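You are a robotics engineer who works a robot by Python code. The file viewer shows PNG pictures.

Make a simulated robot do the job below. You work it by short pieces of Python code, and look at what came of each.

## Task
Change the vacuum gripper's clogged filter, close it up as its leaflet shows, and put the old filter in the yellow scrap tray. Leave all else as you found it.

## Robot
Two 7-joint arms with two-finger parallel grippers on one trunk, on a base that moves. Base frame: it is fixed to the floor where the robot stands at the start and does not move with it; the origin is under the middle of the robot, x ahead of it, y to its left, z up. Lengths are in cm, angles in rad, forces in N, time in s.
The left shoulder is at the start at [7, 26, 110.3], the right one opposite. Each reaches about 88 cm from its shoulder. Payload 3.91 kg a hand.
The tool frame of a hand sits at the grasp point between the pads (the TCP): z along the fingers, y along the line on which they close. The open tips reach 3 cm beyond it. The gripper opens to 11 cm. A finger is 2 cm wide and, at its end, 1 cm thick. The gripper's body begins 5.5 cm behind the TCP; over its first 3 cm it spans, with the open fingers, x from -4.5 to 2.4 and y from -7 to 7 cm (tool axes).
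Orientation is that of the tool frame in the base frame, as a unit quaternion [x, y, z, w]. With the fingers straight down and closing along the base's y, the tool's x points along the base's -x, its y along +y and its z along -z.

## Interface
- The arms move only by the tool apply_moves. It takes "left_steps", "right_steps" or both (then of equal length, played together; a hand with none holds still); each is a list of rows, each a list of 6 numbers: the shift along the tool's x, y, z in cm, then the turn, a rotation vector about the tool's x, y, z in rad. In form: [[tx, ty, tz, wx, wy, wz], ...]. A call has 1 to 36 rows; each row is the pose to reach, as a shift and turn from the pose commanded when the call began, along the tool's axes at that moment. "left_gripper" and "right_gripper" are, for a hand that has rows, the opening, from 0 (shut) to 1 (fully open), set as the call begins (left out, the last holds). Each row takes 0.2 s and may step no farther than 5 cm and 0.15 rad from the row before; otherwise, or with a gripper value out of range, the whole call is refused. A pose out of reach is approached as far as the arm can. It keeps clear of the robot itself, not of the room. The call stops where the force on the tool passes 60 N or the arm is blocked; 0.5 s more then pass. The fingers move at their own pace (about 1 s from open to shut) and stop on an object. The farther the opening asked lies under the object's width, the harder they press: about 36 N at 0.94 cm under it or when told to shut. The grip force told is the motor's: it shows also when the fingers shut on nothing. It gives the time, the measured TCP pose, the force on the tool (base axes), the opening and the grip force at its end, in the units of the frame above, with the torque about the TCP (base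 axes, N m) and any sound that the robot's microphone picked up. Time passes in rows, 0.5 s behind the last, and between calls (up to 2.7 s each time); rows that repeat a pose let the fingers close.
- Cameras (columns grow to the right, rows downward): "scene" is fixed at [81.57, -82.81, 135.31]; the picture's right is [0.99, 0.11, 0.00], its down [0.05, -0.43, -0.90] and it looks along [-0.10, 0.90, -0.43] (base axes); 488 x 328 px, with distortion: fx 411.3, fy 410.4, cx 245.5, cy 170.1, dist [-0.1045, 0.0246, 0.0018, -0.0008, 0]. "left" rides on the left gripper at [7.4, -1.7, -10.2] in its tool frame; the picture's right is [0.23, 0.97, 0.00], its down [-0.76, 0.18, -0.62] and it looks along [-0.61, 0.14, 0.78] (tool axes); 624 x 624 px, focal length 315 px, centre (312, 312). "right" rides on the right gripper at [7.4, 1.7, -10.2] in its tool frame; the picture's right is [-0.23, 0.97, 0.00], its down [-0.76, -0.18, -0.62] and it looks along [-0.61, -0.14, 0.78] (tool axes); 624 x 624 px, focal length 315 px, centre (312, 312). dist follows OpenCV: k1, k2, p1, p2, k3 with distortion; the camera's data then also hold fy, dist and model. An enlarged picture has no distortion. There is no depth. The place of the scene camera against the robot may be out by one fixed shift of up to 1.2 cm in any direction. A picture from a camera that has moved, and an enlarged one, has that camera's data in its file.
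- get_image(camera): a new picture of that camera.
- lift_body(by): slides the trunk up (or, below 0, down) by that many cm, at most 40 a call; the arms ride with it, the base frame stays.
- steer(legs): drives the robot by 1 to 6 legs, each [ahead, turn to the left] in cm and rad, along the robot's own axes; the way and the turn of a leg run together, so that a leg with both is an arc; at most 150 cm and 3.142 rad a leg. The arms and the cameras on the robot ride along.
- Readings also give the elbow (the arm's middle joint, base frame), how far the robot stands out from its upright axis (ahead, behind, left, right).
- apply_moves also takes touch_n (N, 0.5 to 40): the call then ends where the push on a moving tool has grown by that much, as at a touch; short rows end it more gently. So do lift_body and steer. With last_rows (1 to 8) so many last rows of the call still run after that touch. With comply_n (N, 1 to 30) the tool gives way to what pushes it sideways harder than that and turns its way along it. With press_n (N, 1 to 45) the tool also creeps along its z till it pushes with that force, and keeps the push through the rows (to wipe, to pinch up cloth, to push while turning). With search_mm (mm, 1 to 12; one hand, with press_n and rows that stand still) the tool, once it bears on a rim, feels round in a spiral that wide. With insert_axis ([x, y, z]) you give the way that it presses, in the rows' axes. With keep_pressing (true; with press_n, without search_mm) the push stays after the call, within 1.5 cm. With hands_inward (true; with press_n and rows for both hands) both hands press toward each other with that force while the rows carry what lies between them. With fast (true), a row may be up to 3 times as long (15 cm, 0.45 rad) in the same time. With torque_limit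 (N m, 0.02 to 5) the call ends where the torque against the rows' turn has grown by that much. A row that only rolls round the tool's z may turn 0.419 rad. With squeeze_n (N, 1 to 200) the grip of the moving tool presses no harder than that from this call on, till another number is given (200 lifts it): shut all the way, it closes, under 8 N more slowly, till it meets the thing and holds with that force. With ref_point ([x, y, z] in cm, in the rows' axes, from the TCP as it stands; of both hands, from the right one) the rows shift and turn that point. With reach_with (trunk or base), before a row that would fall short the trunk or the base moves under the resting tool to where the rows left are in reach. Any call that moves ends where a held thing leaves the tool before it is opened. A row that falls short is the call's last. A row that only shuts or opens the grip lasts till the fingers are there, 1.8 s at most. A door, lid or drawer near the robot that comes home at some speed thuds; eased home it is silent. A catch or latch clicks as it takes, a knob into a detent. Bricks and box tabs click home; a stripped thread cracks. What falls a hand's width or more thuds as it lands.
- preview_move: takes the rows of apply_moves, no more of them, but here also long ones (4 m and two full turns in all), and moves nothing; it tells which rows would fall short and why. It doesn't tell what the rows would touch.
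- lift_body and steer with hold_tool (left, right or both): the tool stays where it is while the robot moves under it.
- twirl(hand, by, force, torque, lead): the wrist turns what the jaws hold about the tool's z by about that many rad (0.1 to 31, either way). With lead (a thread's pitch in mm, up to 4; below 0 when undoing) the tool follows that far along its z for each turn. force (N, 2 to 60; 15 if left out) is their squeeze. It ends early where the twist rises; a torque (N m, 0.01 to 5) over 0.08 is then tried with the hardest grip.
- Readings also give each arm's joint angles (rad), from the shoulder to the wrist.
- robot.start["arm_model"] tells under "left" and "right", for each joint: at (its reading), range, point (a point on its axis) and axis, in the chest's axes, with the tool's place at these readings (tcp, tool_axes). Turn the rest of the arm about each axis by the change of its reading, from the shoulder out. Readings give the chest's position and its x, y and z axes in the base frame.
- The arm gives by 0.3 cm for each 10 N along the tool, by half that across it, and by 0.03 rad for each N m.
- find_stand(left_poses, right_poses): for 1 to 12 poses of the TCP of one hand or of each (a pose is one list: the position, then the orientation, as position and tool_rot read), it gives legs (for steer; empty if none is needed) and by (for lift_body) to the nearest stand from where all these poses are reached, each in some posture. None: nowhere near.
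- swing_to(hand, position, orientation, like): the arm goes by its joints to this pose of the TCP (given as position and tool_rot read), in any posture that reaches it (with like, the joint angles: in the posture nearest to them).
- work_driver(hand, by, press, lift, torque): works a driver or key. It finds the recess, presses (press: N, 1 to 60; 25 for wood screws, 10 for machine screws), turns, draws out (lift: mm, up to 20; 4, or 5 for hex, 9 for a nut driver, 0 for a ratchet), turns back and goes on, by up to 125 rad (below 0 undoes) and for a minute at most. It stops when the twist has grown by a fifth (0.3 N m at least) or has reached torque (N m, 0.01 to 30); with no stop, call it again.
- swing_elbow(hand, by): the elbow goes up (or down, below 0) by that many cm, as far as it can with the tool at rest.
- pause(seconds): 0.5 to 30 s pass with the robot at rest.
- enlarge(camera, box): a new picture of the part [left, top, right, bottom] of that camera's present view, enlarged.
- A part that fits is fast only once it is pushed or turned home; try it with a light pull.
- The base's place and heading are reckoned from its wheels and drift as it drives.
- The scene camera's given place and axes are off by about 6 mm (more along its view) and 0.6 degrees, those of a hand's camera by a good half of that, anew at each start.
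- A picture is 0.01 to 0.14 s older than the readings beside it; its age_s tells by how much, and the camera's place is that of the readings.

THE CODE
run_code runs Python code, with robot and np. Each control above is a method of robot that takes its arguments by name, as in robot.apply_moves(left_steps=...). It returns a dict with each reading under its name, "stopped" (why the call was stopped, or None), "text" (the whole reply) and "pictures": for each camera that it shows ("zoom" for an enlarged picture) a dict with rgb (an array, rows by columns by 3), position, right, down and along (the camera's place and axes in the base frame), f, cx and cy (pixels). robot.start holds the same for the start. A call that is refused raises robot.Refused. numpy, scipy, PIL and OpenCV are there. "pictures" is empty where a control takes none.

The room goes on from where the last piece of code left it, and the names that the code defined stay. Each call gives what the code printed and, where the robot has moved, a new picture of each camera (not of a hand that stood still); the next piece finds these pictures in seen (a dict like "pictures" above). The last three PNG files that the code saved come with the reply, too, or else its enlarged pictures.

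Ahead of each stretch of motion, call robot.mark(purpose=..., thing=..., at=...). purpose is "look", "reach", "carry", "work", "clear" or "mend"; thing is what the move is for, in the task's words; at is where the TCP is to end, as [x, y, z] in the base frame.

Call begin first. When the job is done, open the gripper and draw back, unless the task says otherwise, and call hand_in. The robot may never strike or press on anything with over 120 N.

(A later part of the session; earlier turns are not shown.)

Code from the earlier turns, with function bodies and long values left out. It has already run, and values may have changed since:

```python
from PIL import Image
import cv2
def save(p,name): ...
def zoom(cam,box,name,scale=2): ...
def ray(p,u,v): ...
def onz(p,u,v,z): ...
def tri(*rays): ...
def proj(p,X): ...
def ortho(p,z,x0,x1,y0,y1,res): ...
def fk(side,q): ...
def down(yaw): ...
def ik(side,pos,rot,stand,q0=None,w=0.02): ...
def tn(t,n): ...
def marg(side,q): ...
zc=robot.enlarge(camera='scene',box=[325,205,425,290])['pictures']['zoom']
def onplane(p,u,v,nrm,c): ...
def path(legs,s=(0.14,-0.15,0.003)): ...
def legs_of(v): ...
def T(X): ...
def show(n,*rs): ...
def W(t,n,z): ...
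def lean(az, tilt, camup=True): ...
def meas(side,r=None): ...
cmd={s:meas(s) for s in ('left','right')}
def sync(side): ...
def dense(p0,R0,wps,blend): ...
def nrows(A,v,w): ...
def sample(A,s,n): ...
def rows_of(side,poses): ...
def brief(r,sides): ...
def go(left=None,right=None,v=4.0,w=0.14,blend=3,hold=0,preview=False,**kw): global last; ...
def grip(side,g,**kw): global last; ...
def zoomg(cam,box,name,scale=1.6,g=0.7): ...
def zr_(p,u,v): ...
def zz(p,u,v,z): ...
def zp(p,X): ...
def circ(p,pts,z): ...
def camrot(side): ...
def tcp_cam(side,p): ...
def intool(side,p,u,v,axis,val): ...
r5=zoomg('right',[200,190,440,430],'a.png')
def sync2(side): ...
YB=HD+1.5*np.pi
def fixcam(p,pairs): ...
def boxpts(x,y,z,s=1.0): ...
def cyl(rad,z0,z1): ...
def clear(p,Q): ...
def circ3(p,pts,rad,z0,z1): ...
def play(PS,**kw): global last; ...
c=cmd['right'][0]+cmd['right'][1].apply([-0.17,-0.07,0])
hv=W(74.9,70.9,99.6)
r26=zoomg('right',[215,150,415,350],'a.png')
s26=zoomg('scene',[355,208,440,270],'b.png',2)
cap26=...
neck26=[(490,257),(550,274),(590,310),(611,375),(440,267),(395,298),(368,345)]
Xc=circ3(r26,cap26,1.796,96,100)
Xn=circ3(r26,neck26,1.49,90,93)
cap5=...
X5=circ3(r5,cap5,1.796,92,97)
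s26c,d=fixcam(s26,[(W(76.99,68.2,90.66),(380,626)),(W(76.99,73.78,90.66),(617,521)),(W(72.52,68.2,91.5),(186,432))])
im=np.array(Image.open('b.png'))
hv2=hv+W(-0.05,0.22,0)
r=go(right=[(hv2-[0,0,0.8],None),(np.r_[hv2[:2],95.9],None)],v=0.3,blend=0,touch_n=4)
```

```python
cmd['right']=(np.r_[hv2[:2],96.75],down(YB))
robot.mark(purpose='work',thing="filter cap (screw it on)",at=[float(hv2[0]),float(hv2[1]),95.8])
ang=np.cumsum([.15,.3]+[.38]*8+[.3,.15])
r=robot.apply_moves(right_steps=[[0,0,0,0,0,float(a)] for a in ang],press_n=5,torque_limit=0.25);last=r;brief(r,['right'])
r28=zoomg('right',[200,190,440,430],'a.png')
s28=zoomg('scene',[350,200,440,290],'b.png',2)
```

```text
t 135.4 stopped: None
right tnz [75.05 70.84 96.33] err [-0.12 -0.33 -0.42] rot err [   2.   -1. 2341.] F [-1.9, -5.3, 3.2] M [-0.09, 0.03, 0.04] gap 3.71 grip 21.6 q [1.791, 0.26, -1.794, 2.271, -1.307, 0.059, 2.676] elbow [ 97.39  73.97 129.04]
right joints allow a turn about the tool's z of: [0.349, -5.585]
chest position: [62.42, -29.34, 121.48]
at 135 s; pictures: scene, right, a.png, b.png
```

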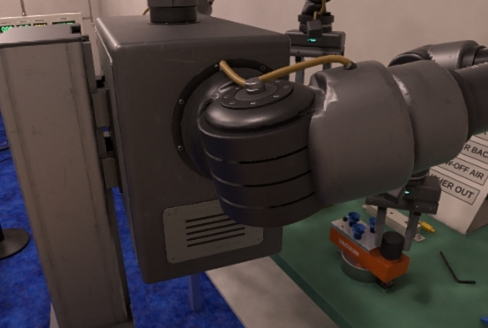

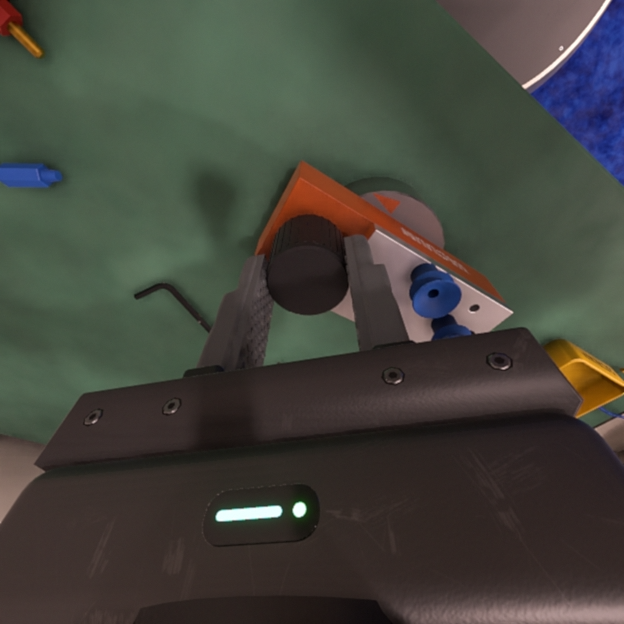

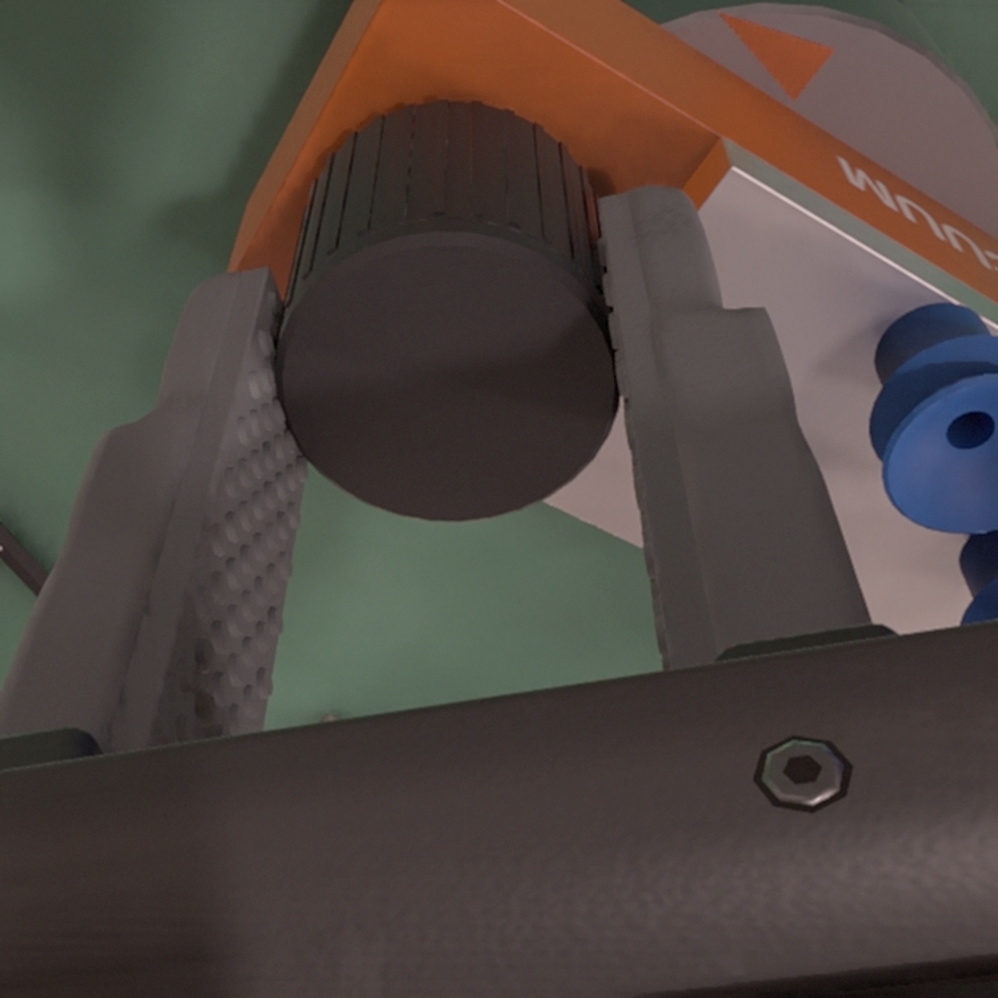

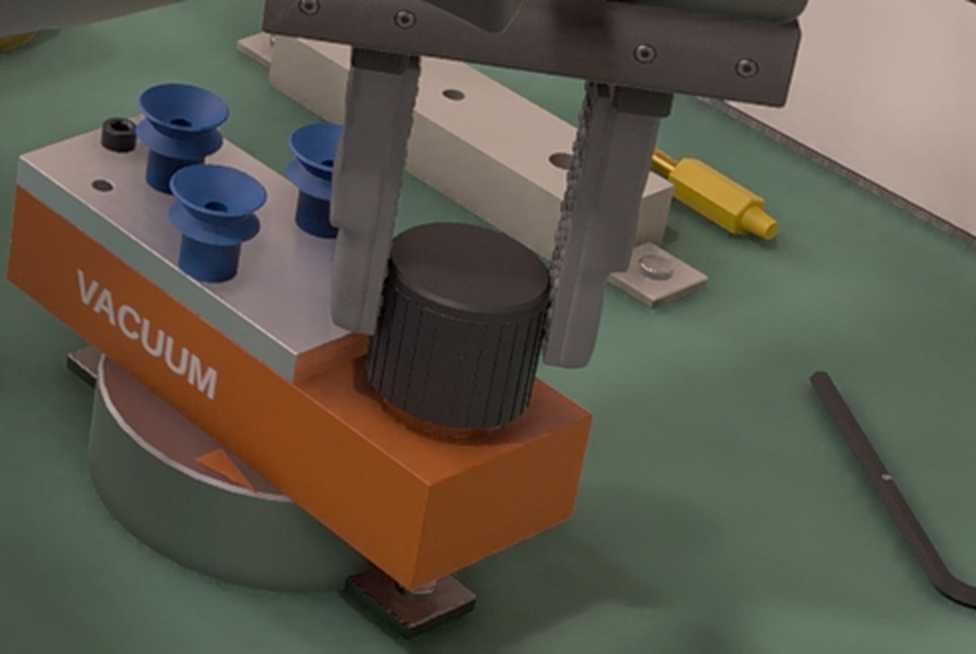

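```python
r=robot.twirl(hand='right',by=19.0,force=20,torque=0.6,lead=2.5);last=r;brief(r,['right'])
r29=zoomg('right',[200,190,440,430],'a.png')
s29=zoomg('scene',[350,200,440,290],'b.png',2)
```

```text
t 190.6 stopped: the twist at the wrist rose to the torque asked for
right tnz [74.91 70.86 95.81] err [-0.18 -0.2  -0.94] rot err [  12.    5. -777.] F [-0.5, 0.3, 0.6] M [0.0, -0.01, 0.0] gap 5.65 grip 0.2 q [1.656, 0.283, -1.634, 2.281, -1.48, 0.026, -0.487] elbow [ 98.54  74.28 124.28]
chest position: [62.45, -29.35, 121.55]
fingers rolled: 16.72
strokes: 9
stopped: the twist at the wrist rose to the torque asked for
at 191 s; pictures: scene, right, a.png, b.png
```

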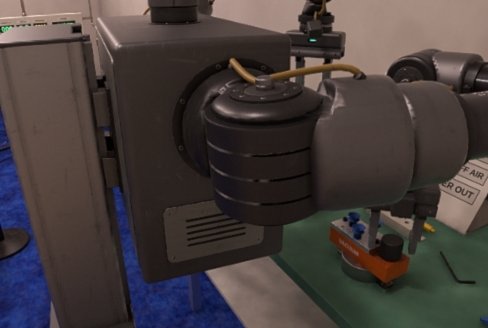

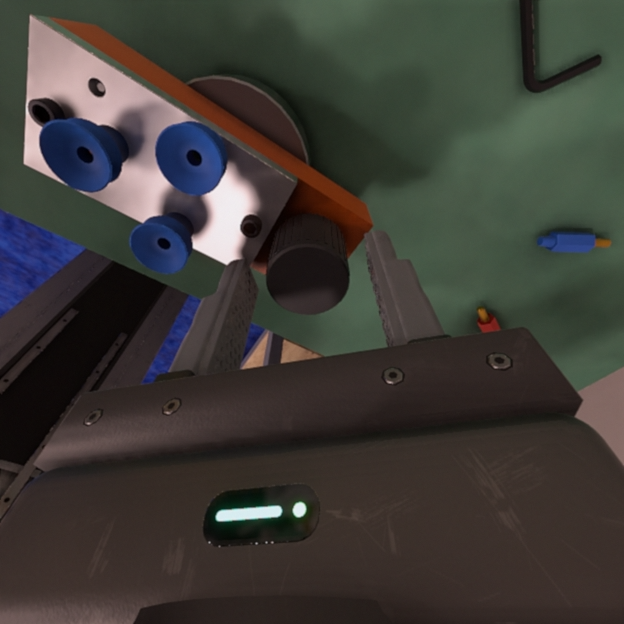

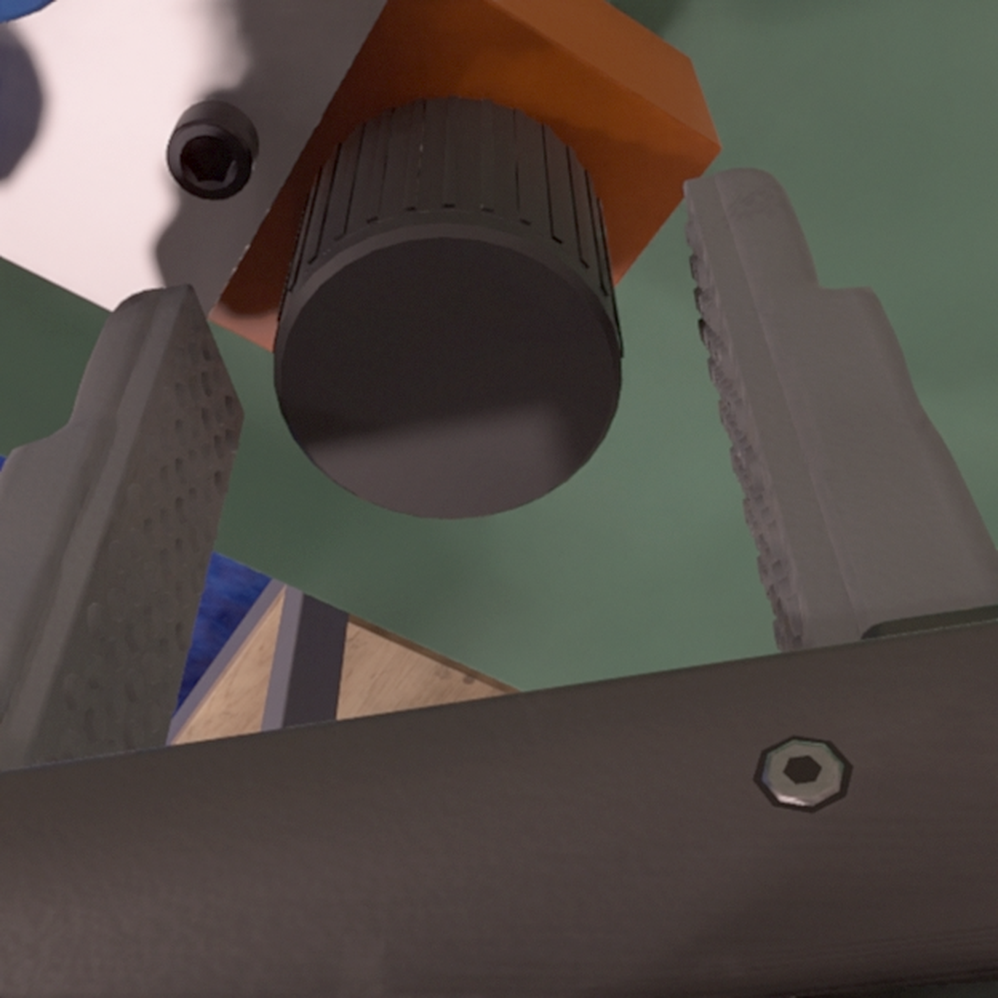

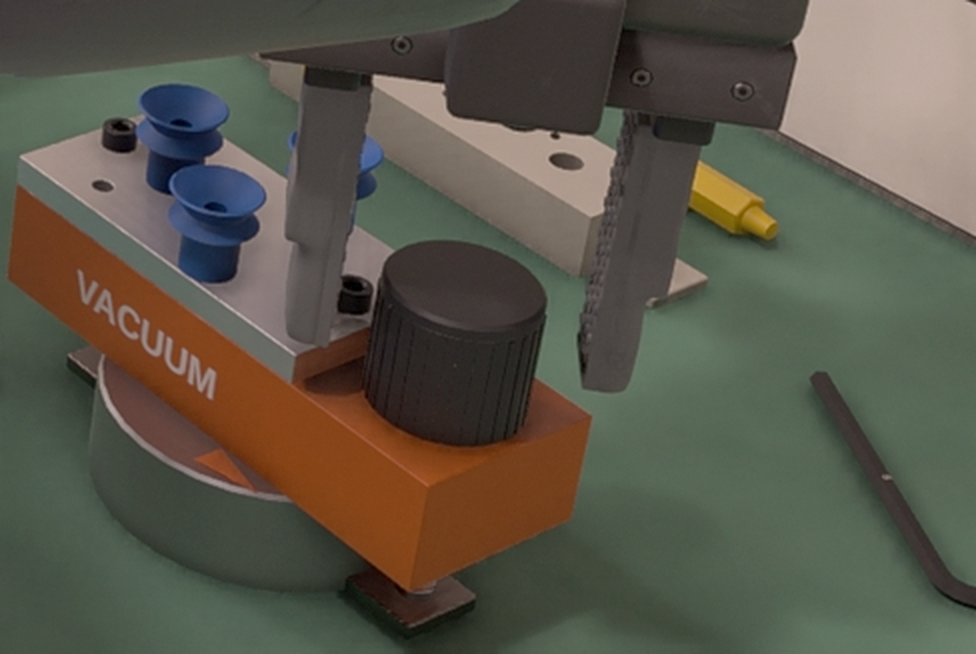

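```python
sync2('right')
end=W(86,68,112)
robot.mark(purpose='clear',thing="filter cap",at=[float(x) for x in end])
r=go(right=[(cmd['right'][0]+[0,0,7],None),(end,None)],v=3.2,blend=3)
s30=zoom('scene',[325,205,425,290],'a.png')
A=zc['rgb'].astype(float);B=s30['rgb'].astype(float)
Image.fromarray(np.vstack([zc['rgb'],s30['rgb'],np.clip(np.abs(A-B*A.mean()/B.mean())*4,0,255).astype(np.uint8)])).save('b.png')
l30=zoomg('left',[230,100,430,300],'c.png',1.2)
```

```text
t 192.9 stopped: None
right tnz [ 85.89  67.71 112.15] err [-0.3  -0.08  0.15] rot err [ 2. -1.  1.] F [-0.7, -1.1, -0.2] M [0.01, 0.0, 0.01] gap 5.65 grip 0.1 q [2.32, 0.644, -1.826, 2.447, -1.223, 0.525, -0.661] elbow [109.36  60.19 142.57]
right joints allow a turn about the tool's z of: [3.665, -2.269]
chest position: [62.43, -29.35, 121.55]
at 193 s; pictures: scene, right, a.png, b.png, c.png
```

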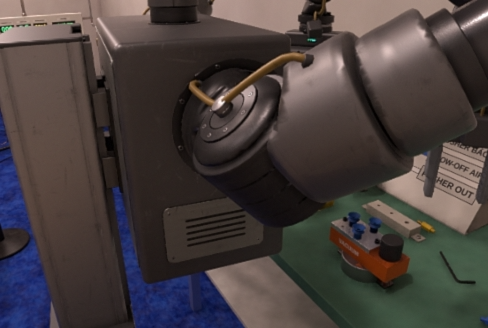

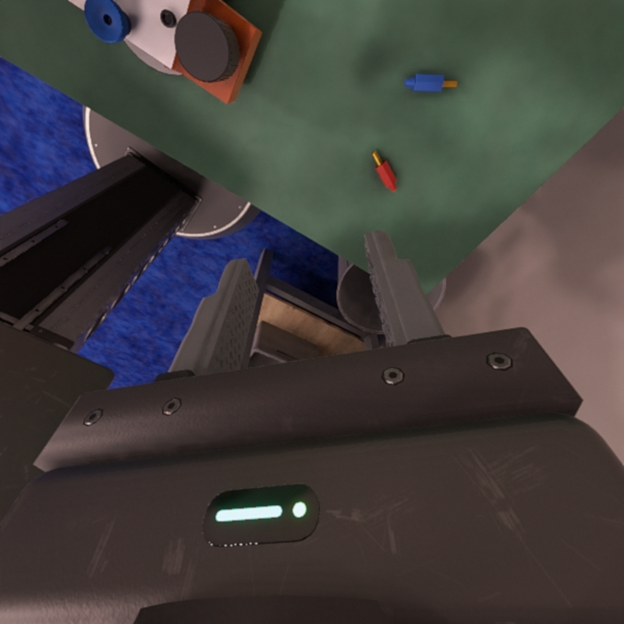

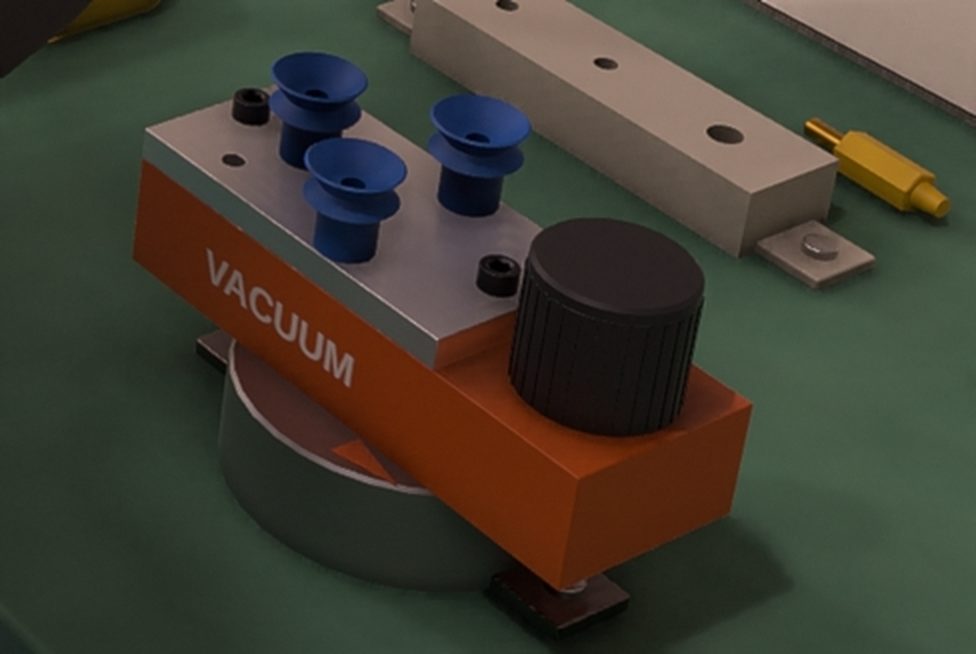

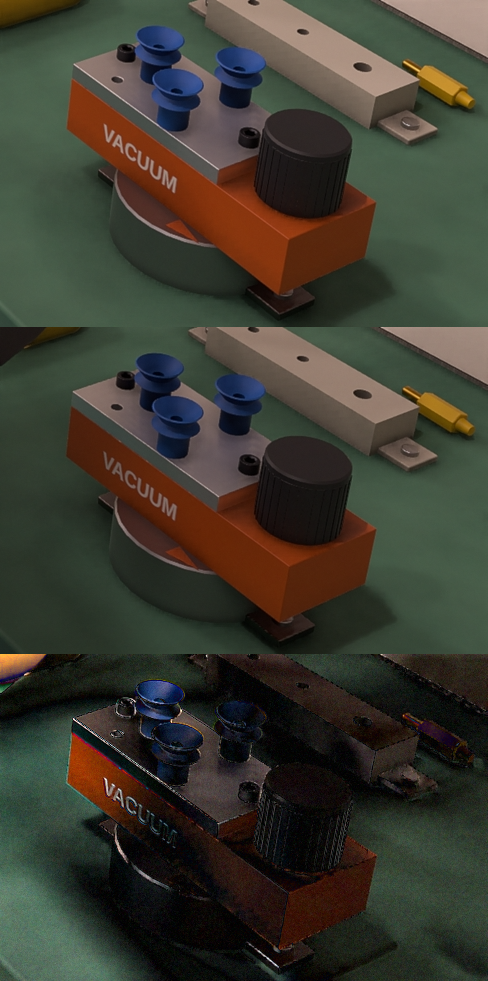

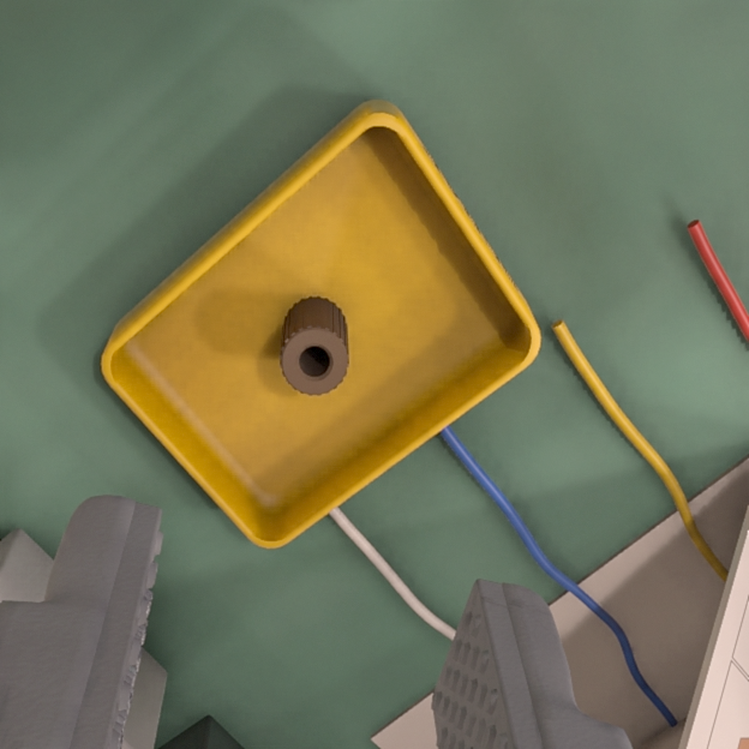

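Request:
hand_in()

```text
Handed in.
```

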